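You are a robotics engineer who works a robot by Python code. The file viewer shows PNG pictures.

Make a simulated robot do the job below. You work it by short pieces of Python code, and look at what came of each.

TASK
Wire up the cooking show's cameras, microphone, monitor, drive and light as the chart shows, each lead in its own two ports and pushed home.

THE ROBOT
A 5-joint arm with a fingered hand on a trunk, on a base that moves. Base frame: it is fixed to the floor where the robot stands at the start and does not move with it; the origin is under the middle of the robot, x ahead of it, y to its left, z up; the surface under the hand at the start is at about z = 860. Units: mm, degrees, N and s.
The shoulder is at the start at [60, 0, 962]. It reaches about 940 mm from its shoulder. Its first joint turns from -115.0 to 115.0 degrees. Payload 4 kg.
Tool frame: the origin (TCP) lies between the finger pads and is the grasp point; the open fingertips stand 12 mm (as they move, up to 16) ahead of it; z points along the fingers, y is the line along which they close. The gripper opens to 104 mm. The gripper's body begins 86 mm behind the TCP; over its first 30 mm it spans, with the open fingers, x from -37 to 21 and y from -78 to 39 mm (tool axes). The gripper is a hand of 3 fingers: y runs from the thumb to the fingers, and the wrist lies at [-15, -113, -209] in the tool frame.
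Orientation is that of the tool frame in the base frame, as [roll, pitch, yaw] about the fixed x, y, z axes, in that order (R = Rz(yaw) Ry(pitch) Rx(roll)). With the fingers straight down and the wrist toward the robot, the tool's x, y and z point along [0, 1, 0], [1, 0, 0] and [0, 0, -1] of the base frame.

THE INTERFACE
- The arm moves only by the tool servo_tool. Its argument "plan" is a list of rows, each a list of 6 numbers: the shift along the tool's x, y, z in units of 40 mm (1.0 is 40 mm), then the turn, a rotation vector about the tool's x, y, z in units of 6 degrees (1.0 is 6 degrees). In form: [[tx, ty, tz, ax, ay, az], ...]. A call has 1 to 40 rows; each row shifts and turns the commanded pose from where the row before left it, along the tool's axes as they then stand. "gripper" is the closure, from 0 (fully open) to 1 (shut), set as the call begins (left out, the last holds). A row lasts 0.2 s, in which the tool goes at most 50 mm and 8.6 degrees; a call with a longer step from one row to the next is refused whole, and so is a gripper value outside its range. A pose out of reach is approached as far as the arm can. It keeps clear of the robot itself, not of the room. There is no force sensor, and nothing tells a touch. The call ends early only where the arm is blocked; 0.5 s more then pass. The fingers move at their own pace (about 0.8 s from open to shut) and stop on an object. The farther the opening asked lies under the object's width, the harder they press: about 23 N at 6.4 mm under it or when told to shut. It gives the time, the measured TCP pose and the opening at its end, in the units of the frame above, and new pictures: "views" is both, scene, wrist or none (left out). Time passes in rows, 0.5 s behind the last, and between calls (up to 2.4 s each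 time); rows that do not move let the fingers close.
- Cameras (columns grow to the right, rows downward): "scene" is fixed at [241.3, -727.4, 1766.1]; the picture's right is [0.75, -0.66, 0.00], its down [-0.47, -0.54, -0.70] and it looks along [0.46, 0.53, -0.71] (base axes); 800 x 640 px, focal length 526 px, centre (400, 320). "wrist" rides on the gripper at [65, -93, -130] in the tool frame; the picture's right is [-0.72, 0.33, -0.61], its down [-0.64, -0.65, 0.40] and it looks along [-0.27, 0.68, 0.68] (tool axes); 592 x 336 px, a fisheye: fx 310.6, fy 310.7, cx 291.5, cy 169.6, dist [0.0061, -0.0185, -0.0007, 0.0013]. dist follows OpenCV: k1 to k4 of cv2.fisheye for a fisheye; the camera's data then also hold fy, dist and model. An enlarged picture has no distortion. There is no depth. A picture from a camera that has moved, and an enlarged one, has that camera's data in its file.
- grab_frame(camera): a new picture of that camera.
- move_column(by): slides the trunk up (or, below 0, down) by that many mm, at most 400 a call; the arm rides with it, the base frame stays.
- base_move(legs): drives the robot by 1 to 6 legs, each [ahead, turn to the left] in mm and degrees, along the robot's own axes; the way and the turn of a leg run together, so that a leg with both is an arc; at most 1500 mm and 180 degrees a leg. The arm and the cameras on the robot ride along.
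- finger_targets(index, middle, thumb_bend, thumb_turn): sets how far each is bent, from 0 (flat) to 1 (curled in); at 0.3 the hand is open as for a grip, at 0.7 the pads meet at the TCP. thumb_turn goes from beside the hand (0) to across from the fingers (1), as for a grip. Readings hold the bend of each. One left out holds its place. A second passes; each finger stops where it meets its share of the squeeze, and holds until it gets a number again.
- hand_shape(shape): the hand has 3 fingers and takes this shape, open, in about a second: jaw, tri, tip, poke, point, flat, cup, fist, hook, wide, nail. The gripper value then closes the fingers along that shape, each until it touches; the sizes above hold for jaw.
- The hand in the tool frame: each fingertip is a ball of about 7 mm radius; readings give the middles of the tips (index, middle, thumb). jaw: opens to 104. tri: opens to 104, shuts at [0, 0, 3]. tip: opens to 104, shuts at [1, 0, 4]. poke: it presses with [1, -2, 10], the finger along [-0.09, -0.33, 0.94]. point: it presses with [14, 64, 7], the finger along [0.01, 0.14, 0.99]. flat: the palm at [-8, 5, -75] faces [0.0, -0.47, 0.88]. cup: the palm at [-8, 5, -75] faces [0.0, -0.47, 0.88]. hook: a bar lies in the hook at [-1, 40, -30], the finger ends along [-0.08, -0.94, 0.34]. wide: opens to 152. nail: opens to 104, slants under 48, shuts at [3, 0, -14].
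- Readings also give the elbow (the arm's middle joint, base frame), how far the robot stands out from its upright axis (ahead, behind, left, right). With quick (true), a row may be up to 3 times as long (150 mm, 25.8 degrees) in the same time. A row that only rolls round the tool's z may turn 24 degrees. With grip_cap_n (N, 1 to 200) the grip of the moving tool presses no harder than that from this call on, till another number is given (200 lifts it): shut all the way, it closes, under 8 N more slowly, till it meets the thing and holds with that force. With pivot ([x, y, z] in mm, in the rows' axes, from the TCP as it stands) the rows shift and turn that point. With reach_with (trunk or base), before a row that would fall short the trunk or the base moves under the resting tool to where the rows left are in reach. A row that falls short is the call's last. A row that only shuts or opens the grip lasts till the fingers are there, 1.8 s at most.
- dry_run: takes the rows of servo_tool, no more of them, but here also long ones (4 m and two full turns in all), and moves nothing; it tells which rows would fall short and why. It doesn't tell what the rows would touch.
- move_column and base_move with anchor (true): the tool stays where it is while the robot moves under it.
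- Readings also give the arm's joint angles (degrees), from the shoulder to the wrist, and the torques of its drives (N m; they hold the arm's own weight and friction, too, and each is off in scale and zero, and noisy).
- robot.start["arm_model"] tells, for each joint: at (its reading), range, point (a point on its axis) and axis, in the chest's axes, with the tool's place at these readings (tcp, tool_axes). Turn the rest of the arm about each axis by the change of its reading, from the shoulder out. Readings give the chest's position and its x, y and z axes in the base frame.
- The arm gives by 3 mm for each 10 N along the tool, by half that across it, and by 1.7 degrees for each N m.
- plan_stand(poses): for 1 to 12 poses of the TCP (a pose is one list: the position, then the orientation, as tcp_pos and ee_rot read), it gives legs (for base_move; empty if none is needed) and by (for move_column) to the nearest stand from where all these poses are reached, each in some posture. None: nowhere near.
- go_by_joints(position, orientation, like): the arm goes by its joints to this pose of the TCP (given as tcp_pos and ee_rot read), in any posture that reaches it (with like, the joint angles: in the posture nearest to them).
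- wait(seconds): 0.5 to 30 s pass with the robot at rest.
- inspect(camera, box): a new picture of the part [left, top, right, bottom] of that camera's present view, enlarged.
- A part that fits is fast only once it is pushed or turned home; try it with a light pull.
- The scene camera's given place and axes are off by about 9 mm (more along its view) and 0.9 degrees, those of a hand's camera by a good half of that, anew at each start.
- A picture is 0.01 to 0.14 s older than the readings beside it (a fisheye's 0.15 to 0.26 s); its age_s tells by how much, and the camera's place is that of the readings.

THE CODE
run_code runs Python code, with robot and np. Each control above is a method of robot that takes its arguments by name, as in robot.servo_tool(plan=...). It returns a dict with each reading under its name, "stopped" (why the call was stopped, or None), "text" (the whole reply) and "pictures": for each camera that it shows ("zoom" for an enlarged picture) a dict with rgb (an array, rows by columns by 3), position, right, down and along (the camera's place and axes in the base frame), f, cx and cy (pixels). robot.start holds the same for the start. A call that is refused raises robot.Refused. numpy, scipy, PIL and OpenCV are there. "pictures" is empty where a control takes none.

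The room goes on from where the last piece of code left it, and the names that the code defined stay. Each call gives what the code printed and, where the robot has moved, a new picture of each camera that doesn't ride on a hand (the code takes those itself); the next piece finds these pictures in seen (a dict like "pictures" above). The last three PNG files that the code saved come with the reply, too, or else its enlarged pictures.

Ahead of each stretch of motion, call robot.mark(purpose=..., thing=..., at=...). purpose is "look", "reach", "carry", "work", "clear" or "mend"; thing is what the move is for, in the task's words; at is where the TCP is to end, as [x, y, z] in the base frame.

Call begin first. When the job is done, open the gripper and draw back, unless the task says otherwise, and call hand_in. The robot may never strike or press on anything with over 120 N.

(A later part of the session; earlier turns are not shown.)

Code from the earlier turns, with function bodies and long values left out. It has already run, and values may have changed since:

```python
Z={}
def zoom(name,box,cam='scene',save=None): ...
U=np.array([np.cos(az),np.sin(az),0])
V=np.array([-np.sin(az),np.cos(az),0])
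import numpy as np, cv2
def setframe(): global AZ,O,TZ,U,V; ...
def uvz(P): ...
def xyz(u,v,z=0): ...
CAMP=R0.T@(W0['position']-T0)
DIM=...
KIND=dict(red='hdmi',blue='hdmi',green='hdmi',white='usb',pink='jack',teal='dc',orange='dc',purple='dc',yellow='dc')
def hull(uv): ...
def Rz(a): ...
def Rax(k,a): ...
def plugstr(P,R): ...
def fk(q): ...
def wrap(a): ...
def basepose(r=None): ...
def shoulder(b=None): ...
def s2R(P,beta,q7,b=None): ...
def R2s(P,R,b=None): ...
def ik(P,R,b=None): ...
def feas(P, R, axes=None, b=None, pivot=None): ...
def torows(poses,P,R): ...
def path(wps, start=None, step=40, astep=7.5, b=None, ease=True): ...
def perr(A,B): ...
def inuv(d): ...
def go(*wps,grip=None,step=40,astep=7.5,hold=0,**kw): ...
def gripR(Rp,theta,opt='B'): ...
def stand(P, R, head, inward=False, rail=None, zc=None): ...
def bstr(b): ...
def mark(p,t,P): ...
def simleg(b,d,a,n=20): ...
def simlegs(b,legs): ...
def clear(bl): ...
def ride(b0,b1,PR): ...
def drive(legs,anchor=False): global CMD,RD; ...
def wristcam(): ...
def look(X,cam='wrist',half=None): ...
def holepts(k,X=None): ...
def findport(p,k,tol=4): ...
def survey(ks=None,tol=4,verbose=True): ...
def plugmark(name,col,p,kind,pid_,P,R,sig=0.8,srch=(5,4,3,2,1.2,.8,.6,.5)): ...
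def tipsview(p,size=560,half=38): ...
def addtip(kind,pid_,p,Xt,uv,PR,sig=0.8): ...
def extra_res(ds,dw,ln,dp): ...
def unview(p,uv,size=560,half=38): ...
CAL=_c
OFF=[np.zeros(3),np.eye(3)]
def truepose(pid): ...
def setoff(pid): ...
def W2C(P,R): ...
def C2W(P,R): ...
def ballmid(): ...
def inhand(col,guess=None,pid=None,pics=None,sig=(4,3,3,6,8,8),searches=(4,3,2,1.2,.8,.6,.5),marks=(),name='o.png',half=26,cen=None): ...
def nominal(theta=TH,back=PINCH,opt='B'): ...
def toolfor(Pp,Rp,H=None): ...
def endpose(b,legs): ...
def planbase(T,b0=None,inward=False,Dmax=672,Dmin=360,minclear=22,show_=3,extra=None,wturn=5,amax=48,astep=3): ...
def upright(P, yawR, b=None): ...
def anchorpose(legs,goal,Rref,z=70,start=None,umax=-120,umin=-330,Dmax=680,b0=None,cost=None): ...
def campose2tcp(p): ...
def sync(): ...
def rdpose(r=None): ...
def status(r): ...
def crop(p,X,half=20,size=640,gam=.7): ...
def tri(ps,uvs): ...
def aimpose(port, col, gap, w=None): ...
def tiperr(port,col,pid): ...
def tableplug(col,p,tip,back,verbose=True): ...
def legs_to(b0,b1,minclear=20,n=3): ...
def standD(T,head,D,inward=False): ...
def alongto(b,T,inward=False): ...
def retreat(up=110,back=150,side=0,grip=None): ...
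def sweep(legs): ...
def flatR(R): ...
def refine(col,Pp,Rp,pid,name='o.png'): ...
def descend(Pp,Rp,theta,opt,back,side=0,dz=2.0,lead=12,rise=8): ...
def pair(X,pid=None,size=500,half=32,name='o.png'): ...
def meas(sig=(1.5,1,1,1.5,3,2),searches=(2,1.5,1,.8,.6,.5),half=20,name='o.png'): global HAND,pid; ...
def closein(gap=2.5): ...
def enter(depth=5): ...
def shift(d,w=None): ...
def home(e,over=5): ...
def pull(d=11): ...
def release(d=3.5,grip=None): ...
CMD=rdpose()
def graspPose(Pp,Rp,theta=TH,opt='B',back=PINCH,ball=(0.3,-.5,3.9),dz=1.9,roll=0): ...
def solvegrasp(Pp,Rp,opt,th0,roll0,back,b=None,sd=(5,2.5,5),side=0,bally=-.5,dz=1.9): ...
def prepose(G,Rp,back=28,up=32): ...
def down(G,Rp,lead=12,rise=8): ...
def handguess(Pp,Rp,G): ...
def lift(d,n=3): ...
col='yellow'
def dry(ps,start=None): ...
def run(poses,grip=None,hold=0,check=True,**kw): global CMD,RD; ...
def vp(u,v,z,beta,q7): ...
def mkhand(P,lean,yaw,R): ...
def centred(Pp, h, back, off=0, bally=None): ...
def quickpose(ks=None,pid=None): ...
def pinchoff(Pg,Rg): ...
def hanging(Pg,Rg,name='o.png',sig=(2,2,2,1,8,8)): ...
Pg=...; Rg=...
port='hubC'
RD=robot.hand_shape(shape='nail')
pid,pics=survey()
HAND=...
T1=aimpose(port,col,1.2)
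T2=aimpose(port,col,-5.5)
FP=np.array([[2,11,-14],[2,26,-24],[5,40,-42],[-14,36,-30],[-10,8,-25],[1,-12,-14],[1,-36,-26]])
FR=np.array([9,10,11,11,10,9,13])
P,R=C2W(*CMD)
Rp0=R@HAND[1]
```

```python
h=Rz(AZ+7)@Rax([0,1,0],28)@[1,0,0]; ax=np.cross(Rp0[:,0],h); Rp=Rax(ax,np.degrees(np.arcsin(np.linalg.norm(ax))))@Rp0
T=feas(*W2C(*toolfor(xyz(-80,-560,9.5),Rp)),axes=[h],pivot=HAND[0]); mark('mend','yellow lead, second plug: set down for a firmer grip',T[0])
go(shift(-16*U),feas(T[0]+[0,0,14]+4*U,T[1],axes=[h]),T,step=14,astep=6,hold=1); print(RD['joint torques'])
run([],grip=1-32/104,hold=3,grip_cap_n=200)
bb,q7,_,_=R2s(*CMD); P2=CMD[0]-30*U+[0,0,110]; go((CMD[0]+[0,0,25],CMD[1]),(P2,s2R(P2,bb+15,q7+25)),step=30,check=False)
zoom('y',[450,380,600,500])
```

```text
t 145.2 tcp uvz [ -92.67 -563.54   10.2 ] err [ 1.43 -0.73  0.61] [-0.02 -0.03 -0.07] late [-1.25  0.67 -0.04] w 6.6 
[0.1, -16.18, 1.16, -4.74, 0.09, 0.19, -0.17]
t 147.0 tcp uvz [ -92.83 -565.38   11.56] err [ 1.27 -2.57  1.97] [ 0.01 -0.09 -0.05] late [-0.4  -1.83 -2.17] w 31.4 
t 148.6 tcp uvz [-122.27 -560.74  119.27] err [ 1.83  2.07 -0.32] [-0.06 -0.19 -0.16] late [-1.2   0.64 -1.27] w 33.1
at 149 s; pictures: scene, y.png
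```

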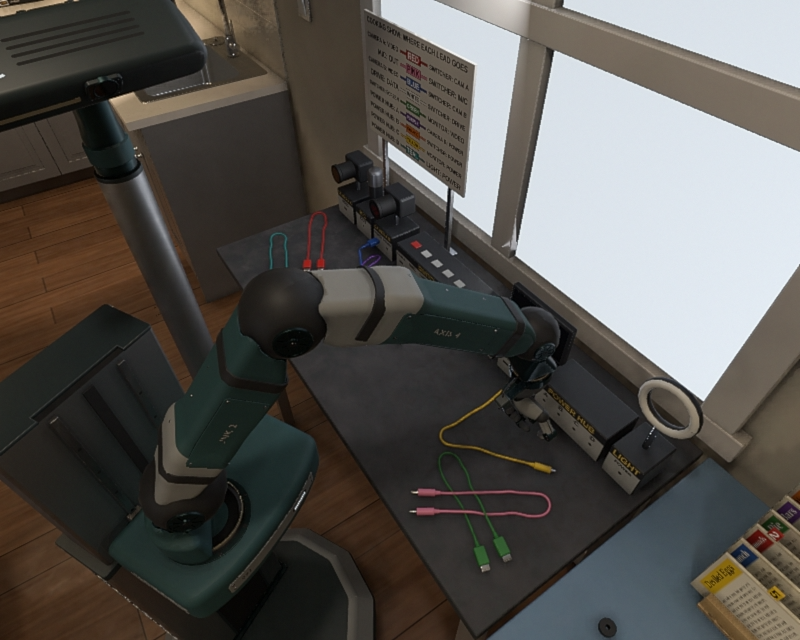

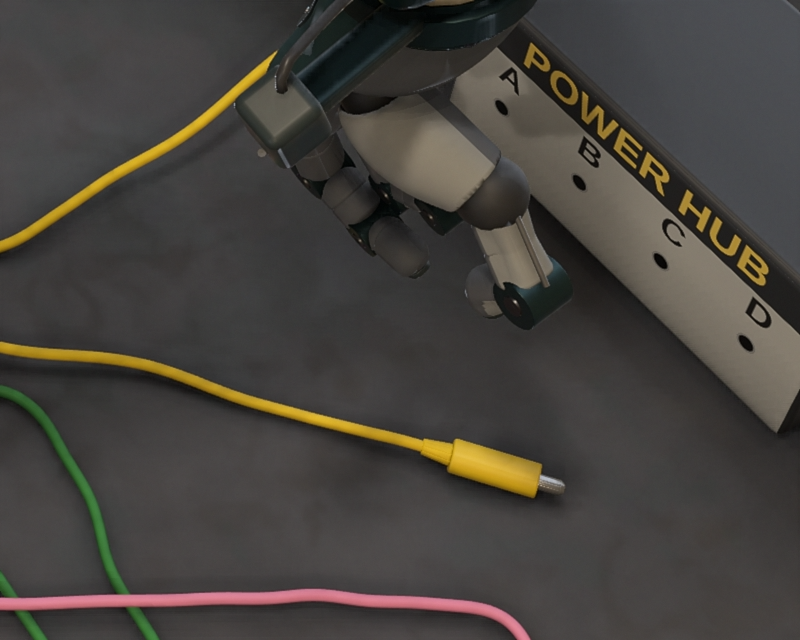

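```python
Y2=tableplug('yellow',Z['y'],(565,488),(451,456)); OFF[0]*=0; OFF[1]=np.eye(3); BALL=[.3,3.9]
G=graspPose(Y2[0],flatR(Y2[1]),51,'A',21,roll=3); legs=planbase(G,Dmin=375,show_=3)[0]; sweep(legs)
mark('reach','yellow lead, second plug',G[0])
RD=robot.hand_shape(shape='tip'); drive(legs)
G,x=solvegrasp(*Y2,'A',51,3,21,sd=(2,1,4),dz=0)
pre=prepose(G,Y2[1],22,28); go(pre,grip=0.79,hold=2,step=35)
pid=quickpose(); setoff(pid); Y2=refine(col,*Y2,pid)
```

```text
fit yellow n [90] inl [84] med [0.24] d [ 0.14 -0.07  0.14  0.    1.93 -0.1 ] sd [0.16 0.2  0.3  2.5  1.57]
  yellow uvz [ -84.24 -587.79    5.64] az -51.9 pitch -1.9 roll -0.0
  [[72.4, -23.0]] u -649 v -395 head -85.0 z 1075 clear 104 [-76.  33. 127. -38. -67.] 376
  [[71.8, -24.0]] u -649 v -394 head -86.0 z 1075 clear 104 [-77.  33. 127. -38. -67.] 378
  [[71.3, -25.0]] u -650 v -394 head -87.0 z 1075 clear 103 [-78.  33. 126. -37. -67.] 380
 sweep [[-124.0, -563.0, 120.0], [-169.0, -700.0, 120.0], [-240.0, -826.0, 120.0]]
t 151.3 planned u -648 v -395 head -85.0 z 1075 | got u -648 v -393 head -85.4 z 1075 | clear 104 tcp [-240.33 -827.23  119.05] 
 grasp lean 51.0 roll 3.0 yaw -0.2 {'ok': True, 'q': array([-76.11,  33.21, 126.95, -37.94, -66.59]), 'D': 377, 'beta': np.float64(57.8), 'eps': np.float64(0.0)} cam z 45
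t 155.0 tcp uvz [-112.18 -552.27   36.55] err [-0.17 -0.96  0.49] [-0.29  0.02 -0.04] late [ 0.47  2.48 -0.39] w 20.9 
 pose 47 3 ports, dp [-0.79 -1.39 -0.33  0.15 -0.01 -0.16] max res 0.3
off [-0.74 -2.45  0.16] [-0.13  0.06 -0.19]
 fit yellow n [88, 86] inl [88, 64] med [0.02, 0.21] d [ 0.27  0.54 -1.1   0.   -1.14  0.23] sd [0.13 0.08 0.06 0.21 0.28]
  yellow uvz [ -83.62 -587.61    4.82] az -51.7 pitch -0.8 roll 0.0
at 155 s; pictures: scene, o.png
```

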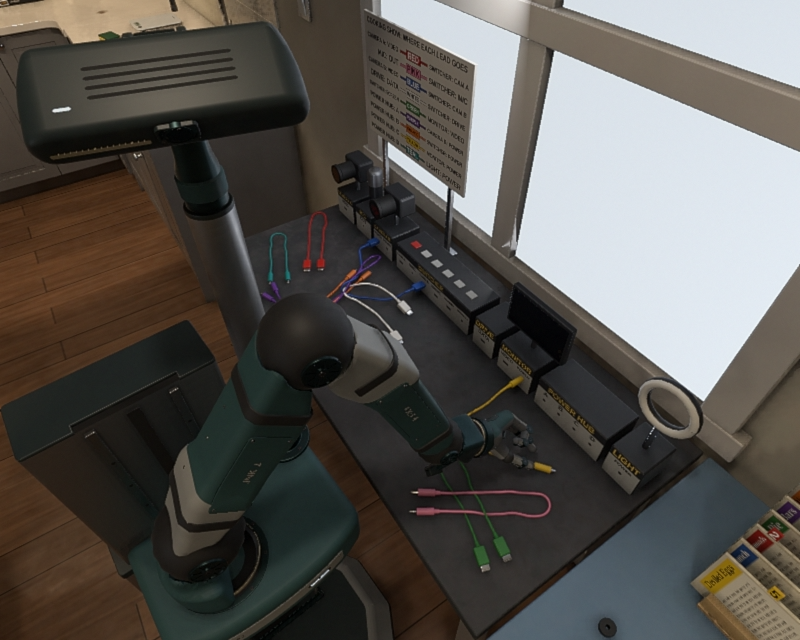

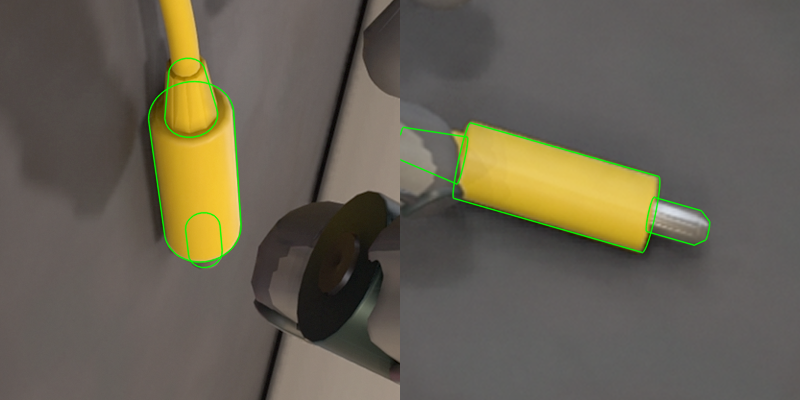

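```python
G,x=solvegrasp(*Y2,'A',52,-1.5,20,sd=(2,.5,5),dz=-.2,bally=-.7)
down(G,Y2[1],6,9); print(RD['joint torques'],RD['fingertips'])
run([],grip=1,hold=3,grip_cap_n=10); print(RD['joint torques'],RD['fingertips'])
HAND=handguess(Y2[0]-[0,0,2],Y2[1],G); mark('carry','yellow lead, second plug, to POWER HUB: C',CAL['L'][port]-20*U)
go(feas(CMD[0]+[0,0,30],CMD[1]),step=9,hold=2); print(RD['joint torques'],RD['fingertips'])
pid=quickpose(); HAND=inhand(col,pid=pid,sig=(3,2,2,2,6,5)); P,R=truepose(pid); pinchoff(P+R@HAND[0],R@HAND[1])
setoff(pid); T=aimpose(port,col,12); P,R=T; print([uvz(P+R@np.array(x)).round() for x in ([5,31,-35],[2,19,-13],[-14,36,-30],CAMP)])
```

```text
grasp lean 52.2 roll -1.5 yaw -2.2 {'ok': True, 'q': array([-76.02,  35.09, 127.75, -44.55, -63.56]), 'D': 373, 'beta': np.float64(61.7), 'eps': np.float64(0.0)} cam z 35
t 156.3 tcp uvz [ -96.45 -567.02    7.38] err [ 0.03 -0.26 -0.31] [-0.04 -0.02  0.19] late [ 0.34 -0.89 -1.16] w 20.9 
[0.85, -10.71, 1.31, -2.1, 0.06, -0.25, -0.06] [[-0.2, 16.9, 3.9], [-8.8, -4.2, -46.9], [-2.3, -18.0, 2.9]]
t 157.4 tcp uvz [ -95.93 -566.58    8.04] err [0.55 0.18 0.35] [-0.01 -0.37  0.07] late [ 0.56  0.21 -1.7 ] w 5.7 
[0.04, -9.27, 1.18, -1.41, 0.07, 0.08, 0.01] [[1.1, 11.6, 3.4], [-9.2, -4.3, -48.0], [-1.4, -11.5, 3.6]]
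t 158.9 tcp uvz [ -96.04 -565.38   36.42] err [ 0.44  1.38 -1.27] [0.03 0.01 0.16] late [ 1.73  0.99 -0.11] w 8.6 
[-0.17, -11.05, 1.22, -3.28, 0.04, -0.67, -0.09] [[0.5, 10.8, 3.7], [-9.2, -2.9, -55.7], [-1.4, -11.5, 3.6]]
 pose 48 4 ports, dp [-0.33 -0.32  0.09  0.02 -0.   -0.07] max res 1.7
 fit yellow n [44, 65] inl [38, 60] med [0.11, 0.12] d [ 0.39  0.64  1.13  0.   -0.67 -1.92] sd [0.16 0.1  0.09 0.55 0.57]
 plug uvz [ -82.27 -584.29   32.74] az -53.3 pitch -0.3 roll 0.1
 in hand [-11.33   0.19  20.66] lean 127.7 yaw 0.3 roll 1.5
 tips (back, y, above axis) [[20.6, 10.6, 1.0], [19.6, -11.7, 2.6]]
off [ 0.16  1.02 -1.17] [0.05 0.   0.09]
 aim uvz [ -21.02 -557.12   31.28] az 0.0 pitch 0.1 roll -57.5 446
[array([ -75., -523.,   18.]), array([ -56., -539.,   22.]), array([ -59., -511.,   21.]), array([-187., -583.,  128.])]
at 159 s; pictures: scene, o.png
```

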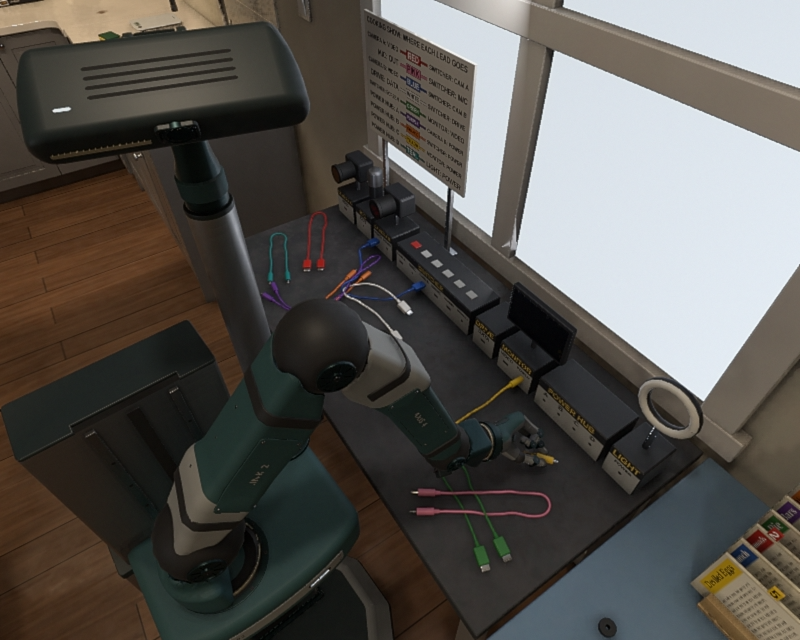

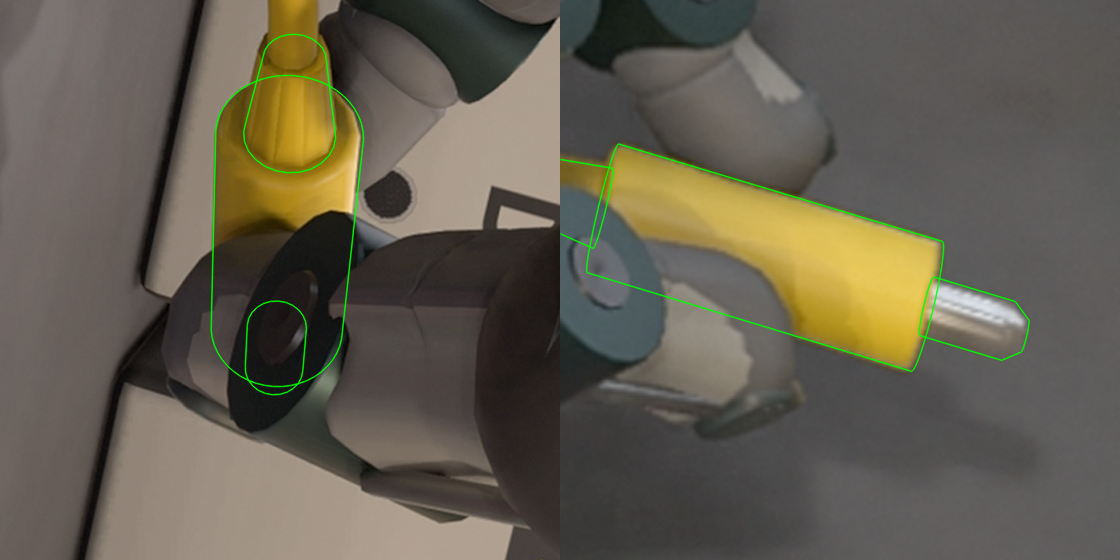

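```python
H0=HAND
s0=R2s(*CMD); s1=R2s(*T); Pv=(CMD[0]+T[0])/2-12*U; Pv[2]=TZ+46
go((Pv,s2R(Pv,(s0[0]+s1[0])/2,(s0[1]+s1[1])/2)),T,step=22,astep=7.5,hold=3)
e=meas(sig=(.6,.3,.6,1,4,1.2),searches=(3,2,1.5,1,.8,.6,.5),half=26,name='b.png'); P,R=truepose(pid); pinchoff(P+R@HAND[0],R@HAND[1])
setoff(pid); go(aimpose(port,col,2.5),step=6,astep=3,hold=2); e=meas(sig=(.4,.3,.3,1,2,1),name='a.png'); P,R=truepose(pid); pinchoff(P+R@HAND[0],R@HAND[1])
```

```text
t 162.0 tcp uvz [ -45.54 -557.25   32.55] err [-1.08 -2.11 -1.99] [ 0.09  0.05 -0.05] late [-0.79 -3.48 -2.29] w 8.6 
 pose 49 2 ports, dp [ 1.39  1.3   1.16 -0.07 -0.01  0.07] max res 0.2
 fit yellow n [44, 42] inl [44, 35] med [0.11, 0.05] d [-0.03  0.05 -0.35  0.    1.7   0.25] sd [0.22 0.24 0.08 0.3  0.65]
 plug uvz [ -21.12 -559.39   31.09] az -1.4 pitch -1.1 roll -57.5
 in hand [-10.68   0.29  21.12] lean 126.0 yaw 0.5 roll 1.5
 torques [-0.44, -13.01, 1.33, -3.76, 0.06, -0.47, -0.14]
 TIP-PORT [-12.09  -2.49  -0.37]
 tips (back, y, above axis) [[20.6, 10.5, 1.2], [19.7, -11.8, 2.8]]
off [ 0.11 -0.62 -0.83] [0.04 0.03 0.02]
 aim uvz [ -11.53 -557.12   31.29] az -0.0 pitch 0.0 roll -58.7 451
t 162.9 tcp uvz [ -34.12 -552.64   32.31] err [ 0.88  0.74 -1.93] [0.07 0.14 0.19] late [ 0.09 -0.75 -1.43] w 8.6 
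 pose 50 2 ports, dp [-0.22 -0.54  0.44 -0.05  0.    0.01] max res 0.2
 fit yellow n [44, 39] inl [40, 31] med [0.1, 0.13] d [ 0.2   0.16  0.16  0.   -0.43  0.02] sd [0.22 0.23 0.07 0.29 0.62]
 plug uvz [ -10.69 -555.94   30.59] az 0.5 pitch 0.1 roll -58.7
 in hand [-11.01   0.46  21.12] lean 126.4 yaw 0.5 roll 1.5
 torques [-0.39, -13.63, 1.24, -3.51, 0.04, -0.53, -0.13]
 TIP-PORT [-1.66  1.27 -0.69]
 tips (back, y, above axis) [[20.8, 10.3, 1.1], [19.9, -12.0, 2.7]]
at 163 s; pictures: scene, b.png, a.png
```

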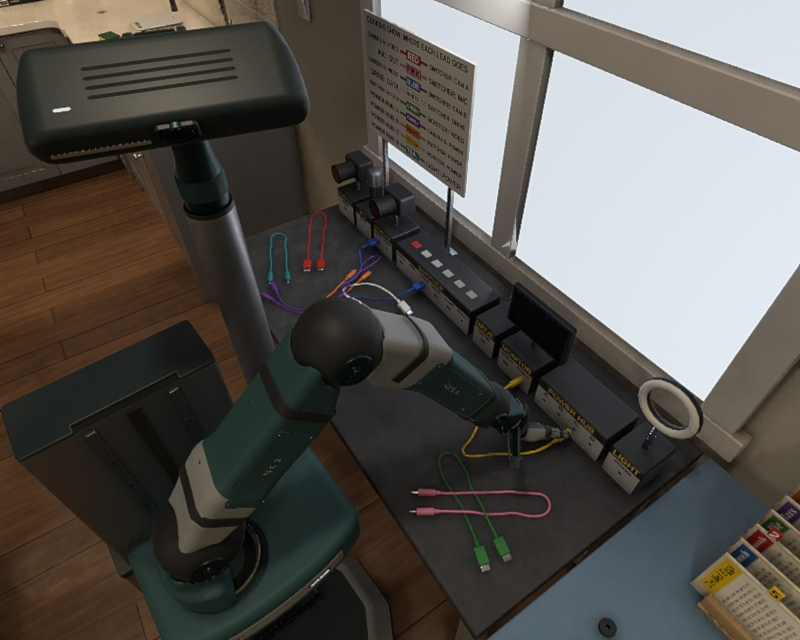

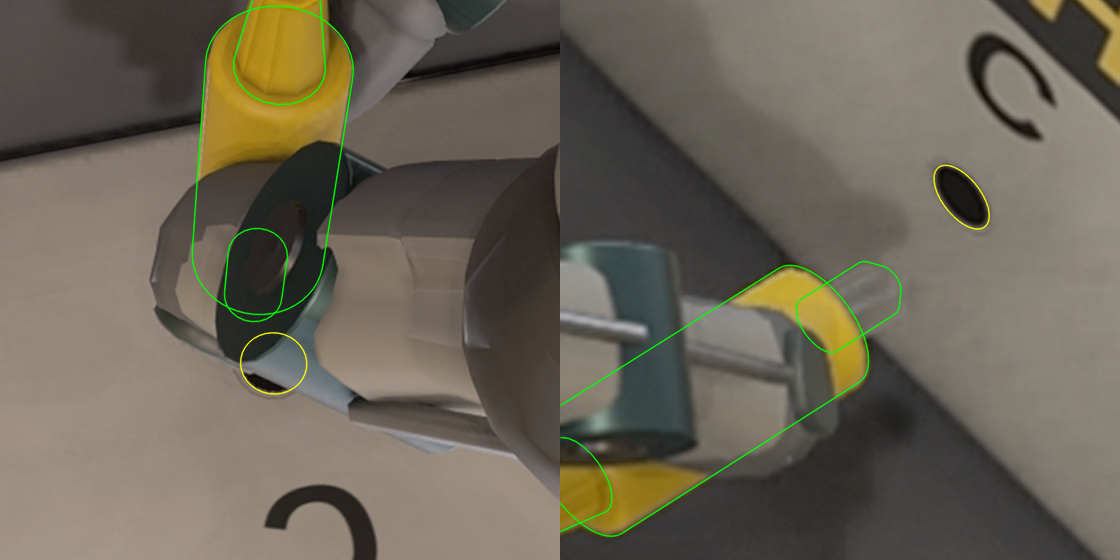

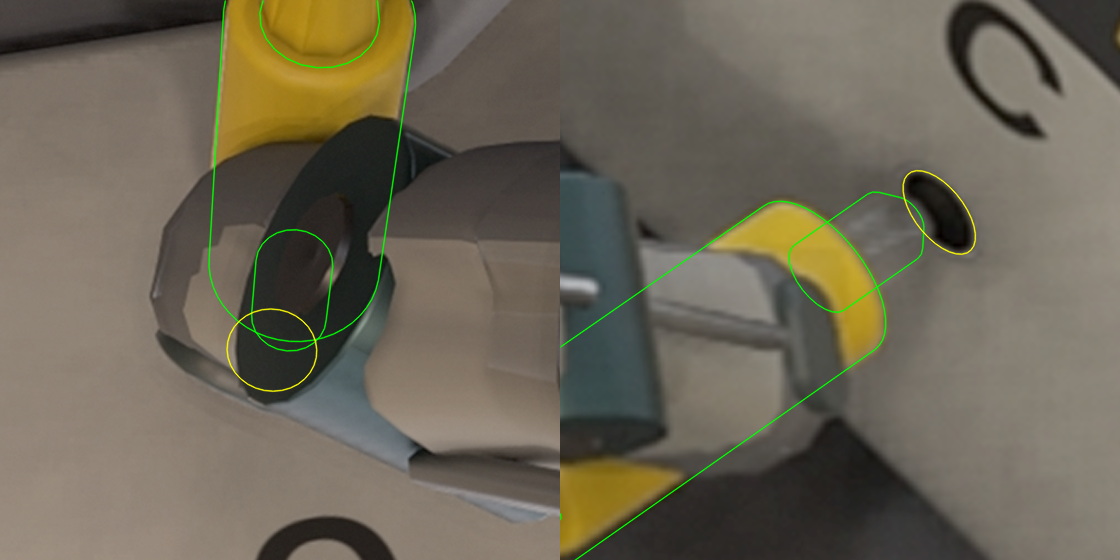

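```python
def enter(e,depth=5,gain=.7,**kw):
    mark('work',col+' lead, push plug into '+port,CAL['L'][port]-18*U)
    setoff(pid); d=(1-gain)*(e[1]*V+[0,0,e[2]]); T1=aimpose(port,col,min(1.2,-e[0])); T2=aimpose(port,col,-depth); T1=(T1[0]+d,T1[1]); T2=(T2[0]+d,T2[1])
    run([T1]+path([T2],start=T1,step=2.5,ease=False),hold=1,**kw)
def look_in(name='o.png',sig=(3,1,1,1,4,4)):
    global pid,HAND,Pg,Rg
    pid=quickpose(); P,R=truepose(pid); Rg=R@HAND[1]; Pg=P+R@HAND[0]; Pg=Pg-max(0,(Pg-CAL['L'][port])@U)*U
    Pg,Rg=hanging(Pg,Rg,name=name,sig=sig); HAND=(R.T@(Pg-P),R.T@Rg); print(' torques',RD['joint torques']); return inuv(Pg+DIM[KIND[col]]['tl']*Rg[:,0]-CAL['L'][port])
enter(e,6.5); e=look_in()
```

```text
off [ 0.75  0.18 -1.5 ] [0.04 0.13 0.19]
 aim uvz [ -10.23 -557.12   31.29] az -0.0 pitch -0.0 roll -58.2 452
 aim uvz [  -2.53 -557.12   31.29] az -0.0 pitch -0.0 roll -58.2 460
t 164.6 tcp uvz [ -30.23 -554.03   34.08] err [-3.42 -0.06 -0.74] [-0.04 -0.16  0.31] late [-1.01 -2.59 -1.36] w 6.5 
 pose 51 2 ports, dp [ 0.72 -0.07  0.75  0.03 -0.01 -0.01] max res 0.2
 fit yellow n [44, 40] inl [41, 34] med [0.11, 0.13] d [-0.76  0.62 -0.67  0.    0.32  1.54] sd [0.23 0.19 0.07 0.24 0.44]
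uvz [  -6.71 -556.99   31.45] az 0.7 pitch -1.2 roll -58.2 tip [ 2.32  0.23 -0.03]
 tips (back, y, above axis) [[19.7, 9.4, 1.7], [21.2, -11.7, 2.3]]
 torques [-0.58, -14.16, 1.25, -5.0, 0.07, -0.98, -0.23]
at 165 s; pictures: scene, o.png
```

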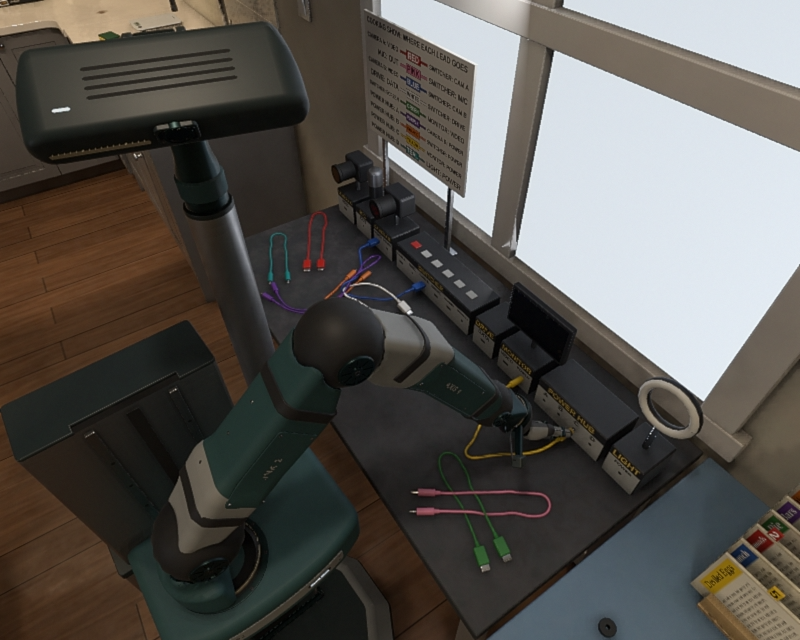

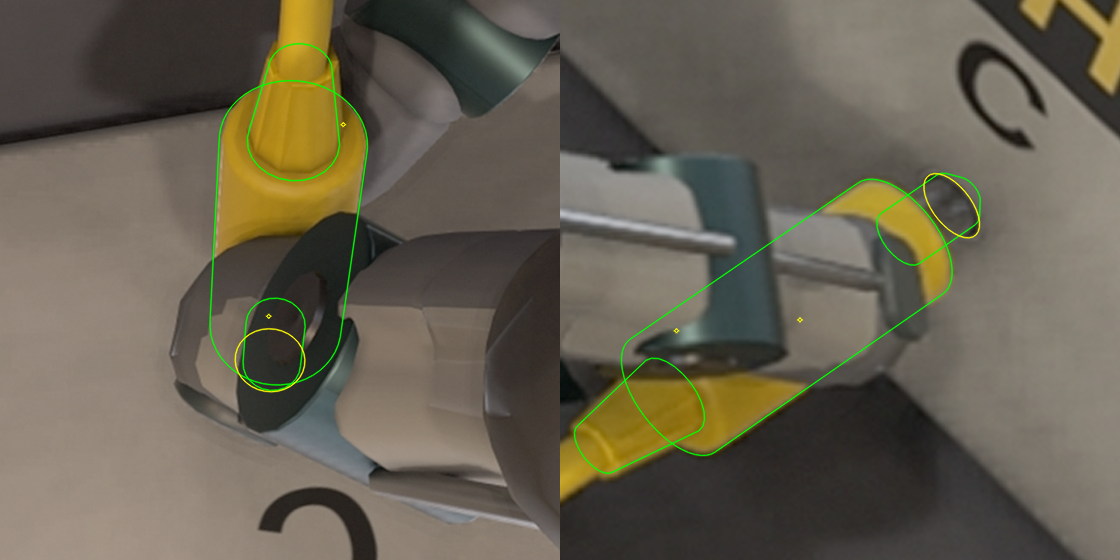

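```python
go(shift(4*U),step=2,hold=0); e=look_in()
```

```text
t 165.4 tcp uvz [ -27.51 -554.53   35.11] err [-4.7  -0.55  0.29] [-0.08 -0.09  0.15] late [-2.1  -1.94 -1.93] w 7.1 
 pose 52 2 ports, dp [ 0.8   0.13  0.18 -0.01 -0.    0.03] max res 0.1
 fit yellow n [45, 38] inl [45, 34] med [0.09, 0.06] d [-1.   -0.37 -0.11  0.   -0.21  2.89] sd [0.25 0.19 0.07 0.25 0.45]
uvz [  -4.98 -557.19   31.55] az 2.2 pitch -3.6 roll -58.0 tip [ 4.03  0.28 -0.3 ]
 tips (back, y, above axis) [[18.4, 7.8, 0.2], [20.7, -12.1, 2.4]]
 torques [-1.31, -14.38, 1.26, -6.59, 0.08, -1.38, -0.31]
at 165 s; pictures: scene, o.png
```

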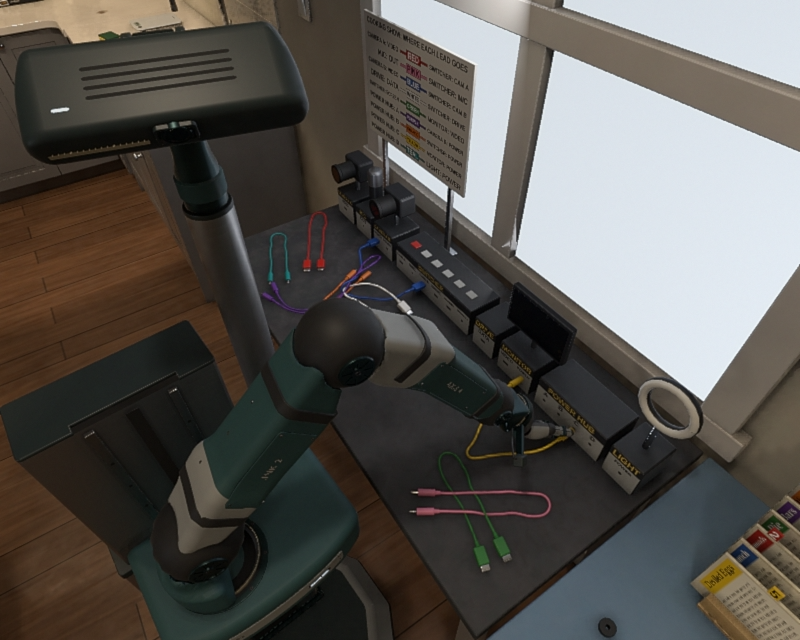

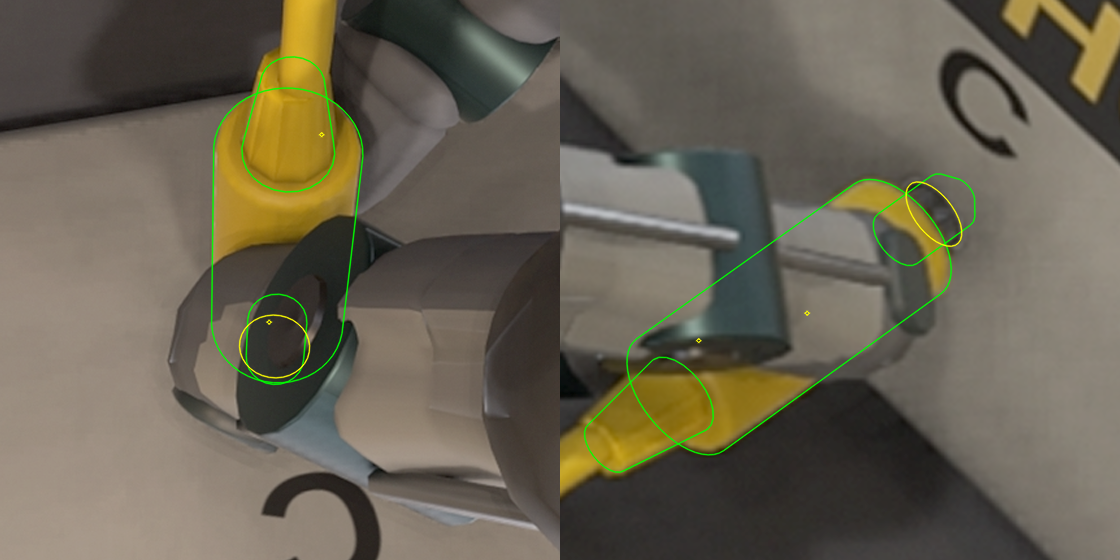

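```python
def straighten(g=.8): h=Rg[:,0]; d=(h-(h@U)*U)*26*g; return d
def pushstep(d,**kw):
    s=straighten(); T1=shift(s+min(1,d)*U); T2=shift(s+d*U); run([T1]+path([T2],start=T1,step=2,ease=False),check=False,**kw)
pushstep(5,grip=1,grip_cap_n=13); e=look_in()
```

```text
t 166.2 tcp uvz [ -23.92 -554.92   33.73] err [-6.11 -1.75  0.2 ] [ 0.01  0.47 -0.04] late [-0.08 -1.97 -0.01] w 6.6 
 pose 53 2 ports, dp [-0.58  1.33 -0.64 -0.03  0.01  0.01] max res 0.2
 fit yellow n [42, 39] inl [42, 19] med [0.1, 0.35] d [-1.15 -0.32 -0.2   0.   -2.66 -5.81] sd [0.26 0.18 0.07 0.28 0.51]
uvz [  -4.07 -557.26   31.02] az 1.2 pitch 2.2 roll -57.8 tip [4.95 0.04 0.07]
 tips (back, y, above axis) [[17.9, 9.4, 1.7], [18.1, -10.4, 2.5]]
 torques [-1.24, -14.97, 1.33, -7.71, 0.06, -1.84, -0.39]
at 166 s; pictures: scene, o.png
```

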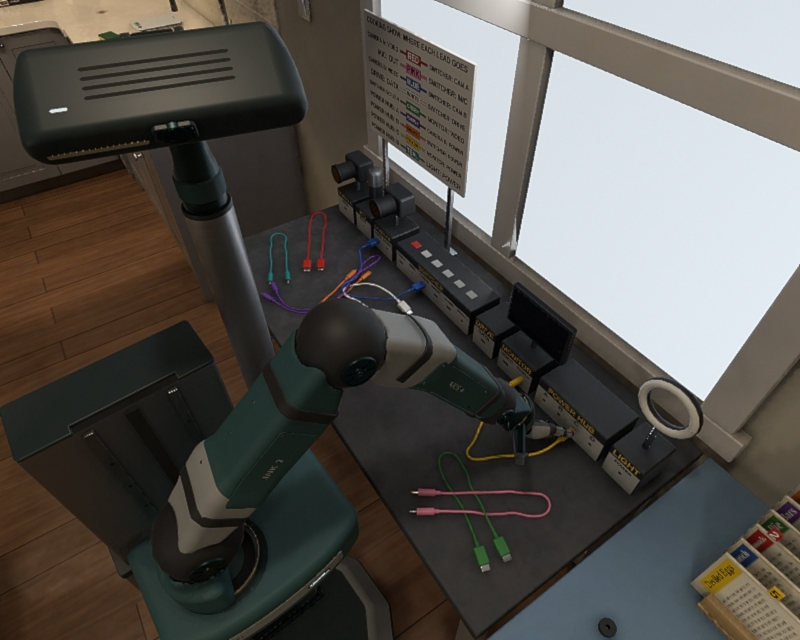

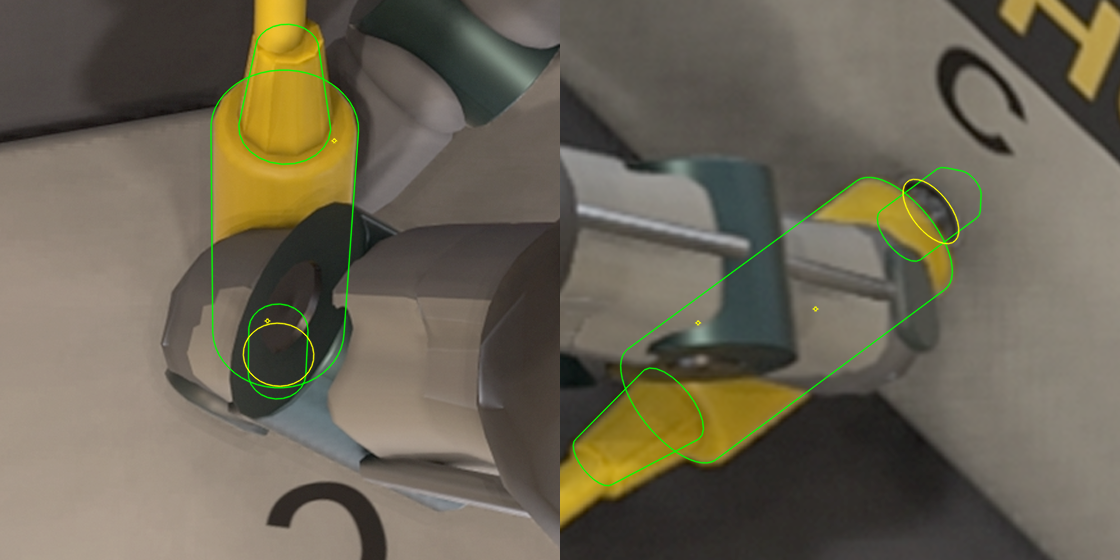

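```python
import glob,re,os
fs=sorted(glob.glob('lib*.py'),key=lambda s:int(re.findall(r'\d+',s)[0]))
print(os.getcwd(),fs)
import ast
defs={}
for f in fs:
    src=open(f).read()
    t=ast.parse(src)
    for n in t.body:
        if isinstance(n,ast.FunctionDef):
            defs[n.name]=(f,ast.get_source_segment(src,n))
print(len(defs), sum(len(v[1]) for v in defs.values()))
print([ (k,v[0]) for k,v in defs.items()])
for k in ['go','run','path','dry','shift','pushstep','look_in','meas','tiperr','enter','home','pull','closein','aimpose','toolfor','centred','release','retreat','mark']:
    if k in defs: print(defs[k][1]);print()
```

```text
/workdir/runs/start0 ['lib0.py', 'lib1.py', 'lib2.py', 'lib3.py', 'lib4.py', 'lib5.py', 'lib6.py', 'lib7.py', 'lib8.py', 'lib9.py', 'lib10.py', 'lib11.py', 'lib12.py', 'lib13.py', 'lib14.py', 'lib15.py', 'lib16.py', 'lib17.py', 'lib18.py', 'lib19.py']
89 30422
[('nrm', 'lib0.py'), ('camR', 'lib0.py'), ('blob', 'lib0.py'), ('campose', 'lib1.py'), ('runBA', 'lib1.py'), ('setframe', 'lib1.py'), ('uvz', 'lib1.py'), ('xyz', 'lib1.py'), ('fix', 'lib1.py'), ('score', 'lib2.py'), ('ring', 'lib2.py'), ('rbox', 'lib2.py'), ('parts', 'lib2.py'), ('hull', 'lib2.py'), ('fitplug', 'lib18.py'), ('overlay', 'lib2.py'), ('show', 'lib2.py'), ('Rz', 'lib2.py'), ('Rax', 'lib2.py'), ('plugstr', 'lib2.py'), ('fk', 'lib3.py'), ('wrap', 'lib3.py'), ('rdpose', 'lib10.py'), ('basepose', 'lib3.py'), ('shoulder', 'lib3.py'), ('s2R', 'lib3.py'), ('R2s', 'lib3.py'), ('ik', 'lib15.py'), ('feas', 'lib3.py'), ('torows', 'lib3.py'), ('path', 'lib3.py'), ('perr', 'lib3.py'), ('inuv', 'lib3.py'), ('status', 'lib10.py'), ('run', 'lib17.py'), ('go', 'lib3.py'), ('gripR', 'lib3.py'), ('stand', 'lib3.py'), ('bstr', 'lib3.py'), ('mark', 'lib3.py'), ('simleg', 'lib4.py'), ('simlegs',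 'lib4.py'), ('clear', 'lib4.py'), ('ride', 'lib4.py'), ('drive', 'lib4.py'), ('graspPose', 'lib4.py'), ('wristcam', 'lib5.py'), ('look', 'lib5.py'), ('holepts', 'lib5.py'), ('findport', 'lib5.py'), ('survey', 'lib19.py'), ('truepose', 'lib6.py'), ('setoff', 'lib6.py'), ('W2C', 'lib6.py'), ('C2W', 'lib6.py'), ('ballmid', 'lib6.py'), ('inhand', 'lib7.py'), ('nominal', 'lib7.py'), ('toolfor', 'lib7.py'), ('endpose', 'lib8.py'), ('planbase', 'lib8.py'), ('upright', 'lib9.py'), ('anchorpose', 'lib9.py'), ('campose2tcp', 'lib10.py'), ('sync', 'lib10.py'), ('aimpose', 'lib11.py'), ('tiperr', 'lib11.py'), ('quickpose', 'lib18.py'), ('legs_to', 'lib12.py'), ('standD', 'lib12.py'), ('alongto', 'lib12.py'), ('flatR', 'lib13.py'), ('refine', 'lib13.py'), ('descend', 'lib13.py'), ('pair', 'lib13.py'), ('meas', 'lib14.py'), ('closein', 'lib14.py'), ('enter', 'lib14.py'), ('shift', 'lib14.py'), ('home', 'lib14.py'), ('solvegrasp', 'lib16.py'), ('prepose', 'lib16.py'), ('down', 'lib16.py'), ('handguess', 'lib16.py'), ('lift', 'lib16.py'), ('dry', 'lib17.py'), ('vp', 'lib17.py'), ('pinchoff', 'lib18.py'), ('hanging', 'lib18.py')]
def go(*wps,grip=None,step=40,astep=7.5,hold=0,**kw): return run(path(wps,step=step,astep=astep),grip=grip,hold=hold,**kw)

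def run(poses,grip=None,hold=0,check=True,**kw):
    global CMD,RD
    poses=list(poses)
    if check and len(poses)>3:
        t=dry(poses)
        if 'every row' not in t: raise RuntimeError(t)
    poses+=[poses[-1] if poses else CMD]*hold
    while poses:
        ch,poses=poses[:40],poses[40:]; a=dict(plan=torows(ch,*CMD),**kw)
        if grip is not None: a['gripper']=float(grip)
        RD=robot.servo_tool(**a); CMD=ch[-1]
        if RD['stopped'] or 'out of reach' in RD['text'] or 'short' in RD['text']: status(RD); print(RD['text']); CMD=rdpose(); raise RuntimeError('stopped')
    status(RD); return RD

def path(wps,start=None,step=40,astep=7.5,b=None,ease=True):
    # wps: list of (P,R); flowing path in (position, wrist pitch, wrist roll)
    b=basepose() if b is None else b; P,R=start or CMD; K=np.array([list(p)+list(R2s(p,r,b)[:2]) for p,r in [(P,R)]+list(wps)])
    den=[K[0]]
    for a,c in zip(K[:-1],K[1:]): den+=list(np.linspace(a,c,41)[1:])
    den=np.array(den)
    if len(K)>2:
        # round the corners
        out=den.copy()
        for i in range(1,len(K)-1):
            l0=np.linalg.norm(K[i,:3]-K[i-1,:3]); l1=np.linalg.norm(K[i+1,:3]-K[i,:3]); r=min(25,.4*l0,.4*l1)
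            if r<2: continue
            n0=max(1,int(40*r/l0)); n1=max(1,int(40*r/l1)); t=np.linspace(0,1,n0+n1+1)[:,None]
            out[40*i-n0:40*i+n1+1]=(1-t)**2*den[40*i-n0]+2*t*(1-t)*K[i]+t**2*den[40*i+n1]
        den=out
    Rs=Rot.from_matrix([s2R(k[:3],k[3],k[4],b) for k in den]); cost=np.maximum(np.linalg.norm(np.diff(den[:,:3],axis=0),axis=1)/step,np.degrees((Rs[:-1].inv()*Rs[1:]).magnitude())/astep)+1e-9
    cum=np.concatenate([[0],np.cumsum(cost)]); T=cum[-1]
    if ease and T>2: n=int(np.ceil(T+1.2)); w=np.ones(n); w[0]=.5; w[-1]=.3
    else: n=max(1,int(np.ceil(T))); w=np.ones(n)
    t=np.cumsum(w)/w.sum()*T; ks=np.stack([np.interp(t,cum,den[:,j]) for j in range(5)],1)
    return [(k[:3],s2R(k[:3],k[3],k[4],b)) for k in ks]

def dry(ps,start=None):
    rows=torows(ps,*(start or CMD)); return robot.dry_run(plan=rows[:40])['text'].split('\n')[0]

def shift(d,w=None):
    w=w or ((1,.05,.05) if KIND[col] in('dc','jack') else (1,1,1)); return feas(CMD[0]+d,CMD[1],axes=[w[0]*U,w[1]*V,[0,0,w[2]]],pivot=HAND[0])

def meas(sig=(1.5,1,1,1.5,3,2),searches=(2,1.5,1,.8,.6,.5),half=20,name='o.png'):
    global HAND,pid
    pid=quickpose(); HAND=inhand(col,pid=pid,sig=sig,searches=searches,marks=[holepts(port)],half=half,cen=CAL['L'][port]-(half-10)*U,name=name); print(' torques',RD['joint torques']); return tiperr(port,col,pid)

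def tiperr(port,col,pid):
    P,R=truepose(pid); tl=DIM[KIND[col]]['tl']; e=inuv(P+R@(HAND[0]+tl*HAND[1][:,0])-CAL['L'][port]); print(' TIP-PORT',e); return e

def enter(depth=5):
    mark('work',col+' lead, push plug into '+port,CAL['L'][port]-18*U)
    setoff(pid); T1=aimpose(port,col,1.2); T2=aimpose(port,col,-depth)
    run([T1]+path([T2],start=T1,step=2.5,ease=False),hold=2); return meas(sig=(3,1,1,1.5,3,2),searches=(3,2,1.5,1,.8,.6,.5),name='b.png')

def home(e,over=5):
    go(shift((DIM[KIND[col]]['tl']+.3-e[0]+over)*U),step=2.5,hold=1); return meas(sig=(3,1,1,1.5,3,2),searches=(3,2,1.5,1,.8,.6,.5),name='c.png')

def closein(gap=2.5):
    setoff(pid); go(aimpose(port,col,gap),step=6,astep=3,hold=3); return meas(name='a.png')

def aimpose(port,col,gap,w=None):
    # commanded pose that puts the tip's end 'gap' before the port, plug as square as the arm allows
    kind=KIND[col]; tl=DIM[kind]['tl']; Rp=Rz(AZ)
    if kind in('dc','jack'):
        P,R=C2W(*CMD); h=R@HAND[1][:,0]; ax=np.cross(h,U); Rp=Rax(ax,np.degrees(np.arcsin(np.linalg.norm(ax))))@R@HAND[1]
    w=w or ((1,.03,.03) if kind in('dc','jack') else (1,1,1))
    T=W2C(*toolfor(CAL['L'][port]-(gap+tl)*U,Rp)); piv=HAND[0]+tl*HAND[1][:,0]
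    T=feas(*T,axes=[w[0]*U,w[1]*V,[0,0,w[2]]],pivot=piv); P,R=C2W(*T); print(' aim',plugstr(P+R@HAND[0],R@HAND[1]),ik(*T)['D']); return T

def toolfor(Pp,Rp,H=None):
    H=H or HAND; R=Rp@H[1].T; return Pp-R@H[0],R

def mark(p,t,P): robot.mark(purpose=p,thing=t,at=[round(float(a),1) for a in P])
at 166 s; pictures: none, as the robot has not moved
```

```python
import inspect as insp
import dis,io
def disf(f):
    s=io.StringIO(); dis.dis(f,file=s); out=[]
    for l in s.getvalue().splitlines():
        m=re.search(r'\((.*)\)\s*$',l); op=re.search(r'([A-Z_]{4,})',l)
        if not op: continue
        o=op.group(1)
        if o in('RESUME','PRECALL','PUSH_NULL','CACHE'): continue
        out.append((m.group(1) if m else '')+('' if o.startswith('LOAD') else '<'+o[:6]+'>'))
    return ' '.join(out)
for f in [pushstep,straighten,look_in,centred,release,retreat,enter]:
    print(f.__name__,disf(f).replace('NULL + ',''));print()
r=look_in(); print(r)
```

```text
pushstep straighten + NULL <CALL> s<STORE_> shift + NULL s min + NULL 1 d <CALL> U *<BINARY> +<BINARY> <CALL> T1<STORE_> shift + NULL s, d U *<BINARY> +<BINARY> <CALL> T2<STORE_> run + NULL T1 <BUILD_> path + NULL T2 <BUILD_> T1 2 False ('start', 'step', 'ease') <CALL_K> +<BINARY> <BUILD_> 'check' False <BUILD_> kw <DICT_M> <CALL_F> <POP_TO> None<RETURN>

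straighten Rg None None <BUILD_> 0 <BUILD_> <BINARY> h, h<STORE_> h U @<BINARY> U *<BINARY> -<BINARY> 26 *<BINARY> g *<BINARY> d, d<STORE_> <RETURN>

look_in quickpose + NULL <CALL> pid<STORE_> truepose + NULL pid <CALL> <UNPACK> P, R<STORE_> R HAND 1 <BINARY> @<BINARY> Rg<STORE_> P, R HAND 0 <BINARY> @<BINARY> +<BINARY> Pg<STORE_> Pg max + NULL 0 Pg CAL 'L' <BINARY> port <BINARY> -<BINARY> U @<BINARY> <CALL> U *<BINARY> -<BINARY> Pg<STORE_> hanging + NULL Pg Rg name, sig ('name', 'sig') <CALL_K> <UNPACK> Pg<STORE_> Rg<STORE_> R T Pg P -<BINARY> @<BINARY> R T Rg @<BINARY> <BUILD_> HAND<STORE_> print + NULL ' torques' RD 'joint torques' <BINARY> <CALL> <POP_TO> inuv + NULL Pg DIM KIND col <BINARY> <BINARY> 'tl' <BINARY> Rg None None <BUILD_> 0 <BUILD_> <BINARY> *<BINARY> +<BINARY> CAL 'L' <BINARY> port <BINARY> -<BINARY> <CALL> <RETURN>

centred C2W + NULL CMD <CALL_F> <UNPACK> P, R<STORE_> np array + NULL|self 0.3 bally to L1<POP_JU> ballmid + NULL <CALL> 1 <BINARY> to L2<JUMP_F> bally 3.9 <BUILD_> <CALL> bm, R<STORE_> None None <BUILD_> 1 <BUILD_> <BINARY> y<STORE_> nrm + NULL np cross + NULL|self h, y <CALL> <CALL> n, n<STORE_> np sign + NULL|self n <UNARY_> R None None <BUILD_> 2 <BUILD_> <BINARY> @<BINARY> <CALL> *=<BINARY> n<STORE_> feas + NULL W2C + NULL Pp, back h *<BINARY> -<BINARY> off, n *<BINARY> +<BINARY> R, bm @<BINARY> -<BINARY> R <CALL> U 0.05 V *<BINARY> <BUILD_> (0, 0, 0.05) <LIST_E> <BUILD_> bm ('axes', 'pivot') <BUILD_> <CALL_F> <RETURN>

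release USED add + NULL|self port <CALL> <POP_TO> col DONE port <STORE_> mark + NULL 'clear' col ' lead, plug in ' +<BINARY> port +<BINARY> CMD 0 <BINARY> 120 U *<BINARY> -<BINARY> <BUILD_> (0, 0, 110) <LIST_E> +<BINARY> <CALL> <POP_TO> run + NULL shift + NULL d U *<BINARY> <CALL> <BUILD_> grip <COPY> <TO_BOO> to L2<POP_JU> <POP_TO> KIND col <BINARY> ('hdmi', 'usb') <CONTAI> to L1<POP_JU> 0.7 to L2<JUMP_F> 0.77 1 ('grip', 'hold') <CALL_K> <POP_TO> None<RETURN>

retreat R2s + NULL CMD <CALL_F> <UNPACK> bb, q7<STORE_> <POP_TO> _<STORE_> CMD 0 <BINARY> 22 U *<BINARY> -<BINARY> <BUILD_> (0, 0, 24) <LIST_E> +<BINARY> P1<STORE_> CMD 0 <BINARY> back U *<BINARY> -<BINARY> side V *<BINARY> +<BINARY> 0 0 up <BUILD_> +<BINARY> P2<STORE_> go + NULL P1 s2R + NULL P1, bb q7 <CALL> <BUILD_> P2 s2R + NULL P2, bb 8 -<BINARY> q7 0.8 *<BINARY> <CALL> <BUILD_> 35 grip ('step', 'grip') <CALL_K> <POP_TO> None<RETURN>

enter mark + NULL 'work' col ' lead, push plug into ' +<BINARY> port +<BINARY> CAL 'L' <BINARY> port <BINARY> 18 U *<BINARY> -<BINARY> <CALL> <POP_TO> setoff + NULL pid <CALL> <POP_TO> 1 gain -<BINARY> e 1 <BINARY> V *<BINARY> 0 0 e 2 <BINARY> <BUILD_> +<BINARY> *<BINARY> d<STORE_> aimpose + NULL port col min + NULL 1.2 e 0 <BINARY> <UNARY_> <CALL> <CALL> T1<STORE_> aimpose + NULL port col depth <UNARY_> <CALL> T2, T1<STORE_> 0 <BINARY> d +<BINARY> T1 1 <BINARY> <BUILD_> T1, T2<STORE_> 0 <BINARY> d +<BINARY> T2 1 <BINARY> <BUILD_> T2<STORE_> run + NULL T1 <BUILD_> path + NULL T2 <BUILD_> T1 2.5 False ('start', 'step', 'ease') <CALL_K> +<BINARY> <BUILD_> 'hold' 1 <BUILD_> kw <DICT_M> <CALL_F> <POP_TO> None<RETURN>

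 pose 54 2 ports, dp [-0.59  1.33 -0.64 -0.03  0.01  0.01] max res 0.2
 fit yellow n [42, 40] inl [42, 20] med [0.12, 0.31] d [ 0.   -0.01  0.01  0.   -0.04 -0.08] sd [0.24 0.2  0.07 0.28 0.51]
uvz [  -4.07 -557.26   31.06] az 1.2 pitch 2.3 roll -57.8 tip [4.95 0.04 0.12]
 tips (back, y, above axis) [[17.9, 9.5, 1.7], [18.1, -10.3, 2.5]]
 torques [-1.24, -14.97, 1.33, -7.71, 0.06, -1.84, -0.39]
[4.95 0.04 0.12]
at 166 s; pictures: o.png
```

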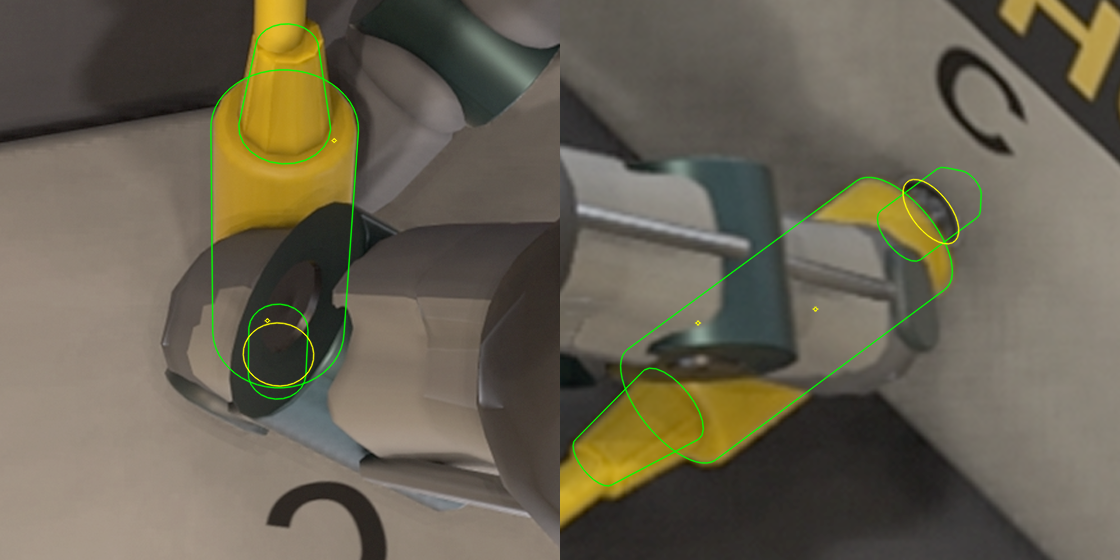

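```python
mark('work','yellow lead, push plug home in hubC',CAL['L'][port]-18*U)
pushstep(5,hold=1,grip=1,grip_cap_n=15)
e=look_in(); print(e)
```

```text
t 167.0 tcp uvz [ -19.08 -552.28   32.44] err [-6.27  0.46 -1.92] [0.04 0.49 0.13] late [ 1.22 -0.67 -1.6 ] w 5.1 
 pose 55 2 ports, dp [-0.79 -0.6   1.65 -0.04 -0.   -0.04] max res 0.3
 fit yellow n [46, 48] inl [45, 39] med [0.1, 0.22] d [-0.19  0.25 -0.87  0.    0.18  0.53] sd [0.21 0.19 0.07 0.3  0.53]
uvz [  -0.17 -557.09   31.23] az 1.4 pitch 1.7 roll -57.8 tip [8.85 0.25 0.2 ]
 tips (back, y, above axis) [[16.8, 9.1, 2.5], [17.2, -10.7, 3.3]]
 torques [-0.16, -15.19, 1.26, -7.62, 0.04, -1.91, -0.42]
[8.85 0.25 0.2 ]
at 167 s; pictures: scene, o.png
```

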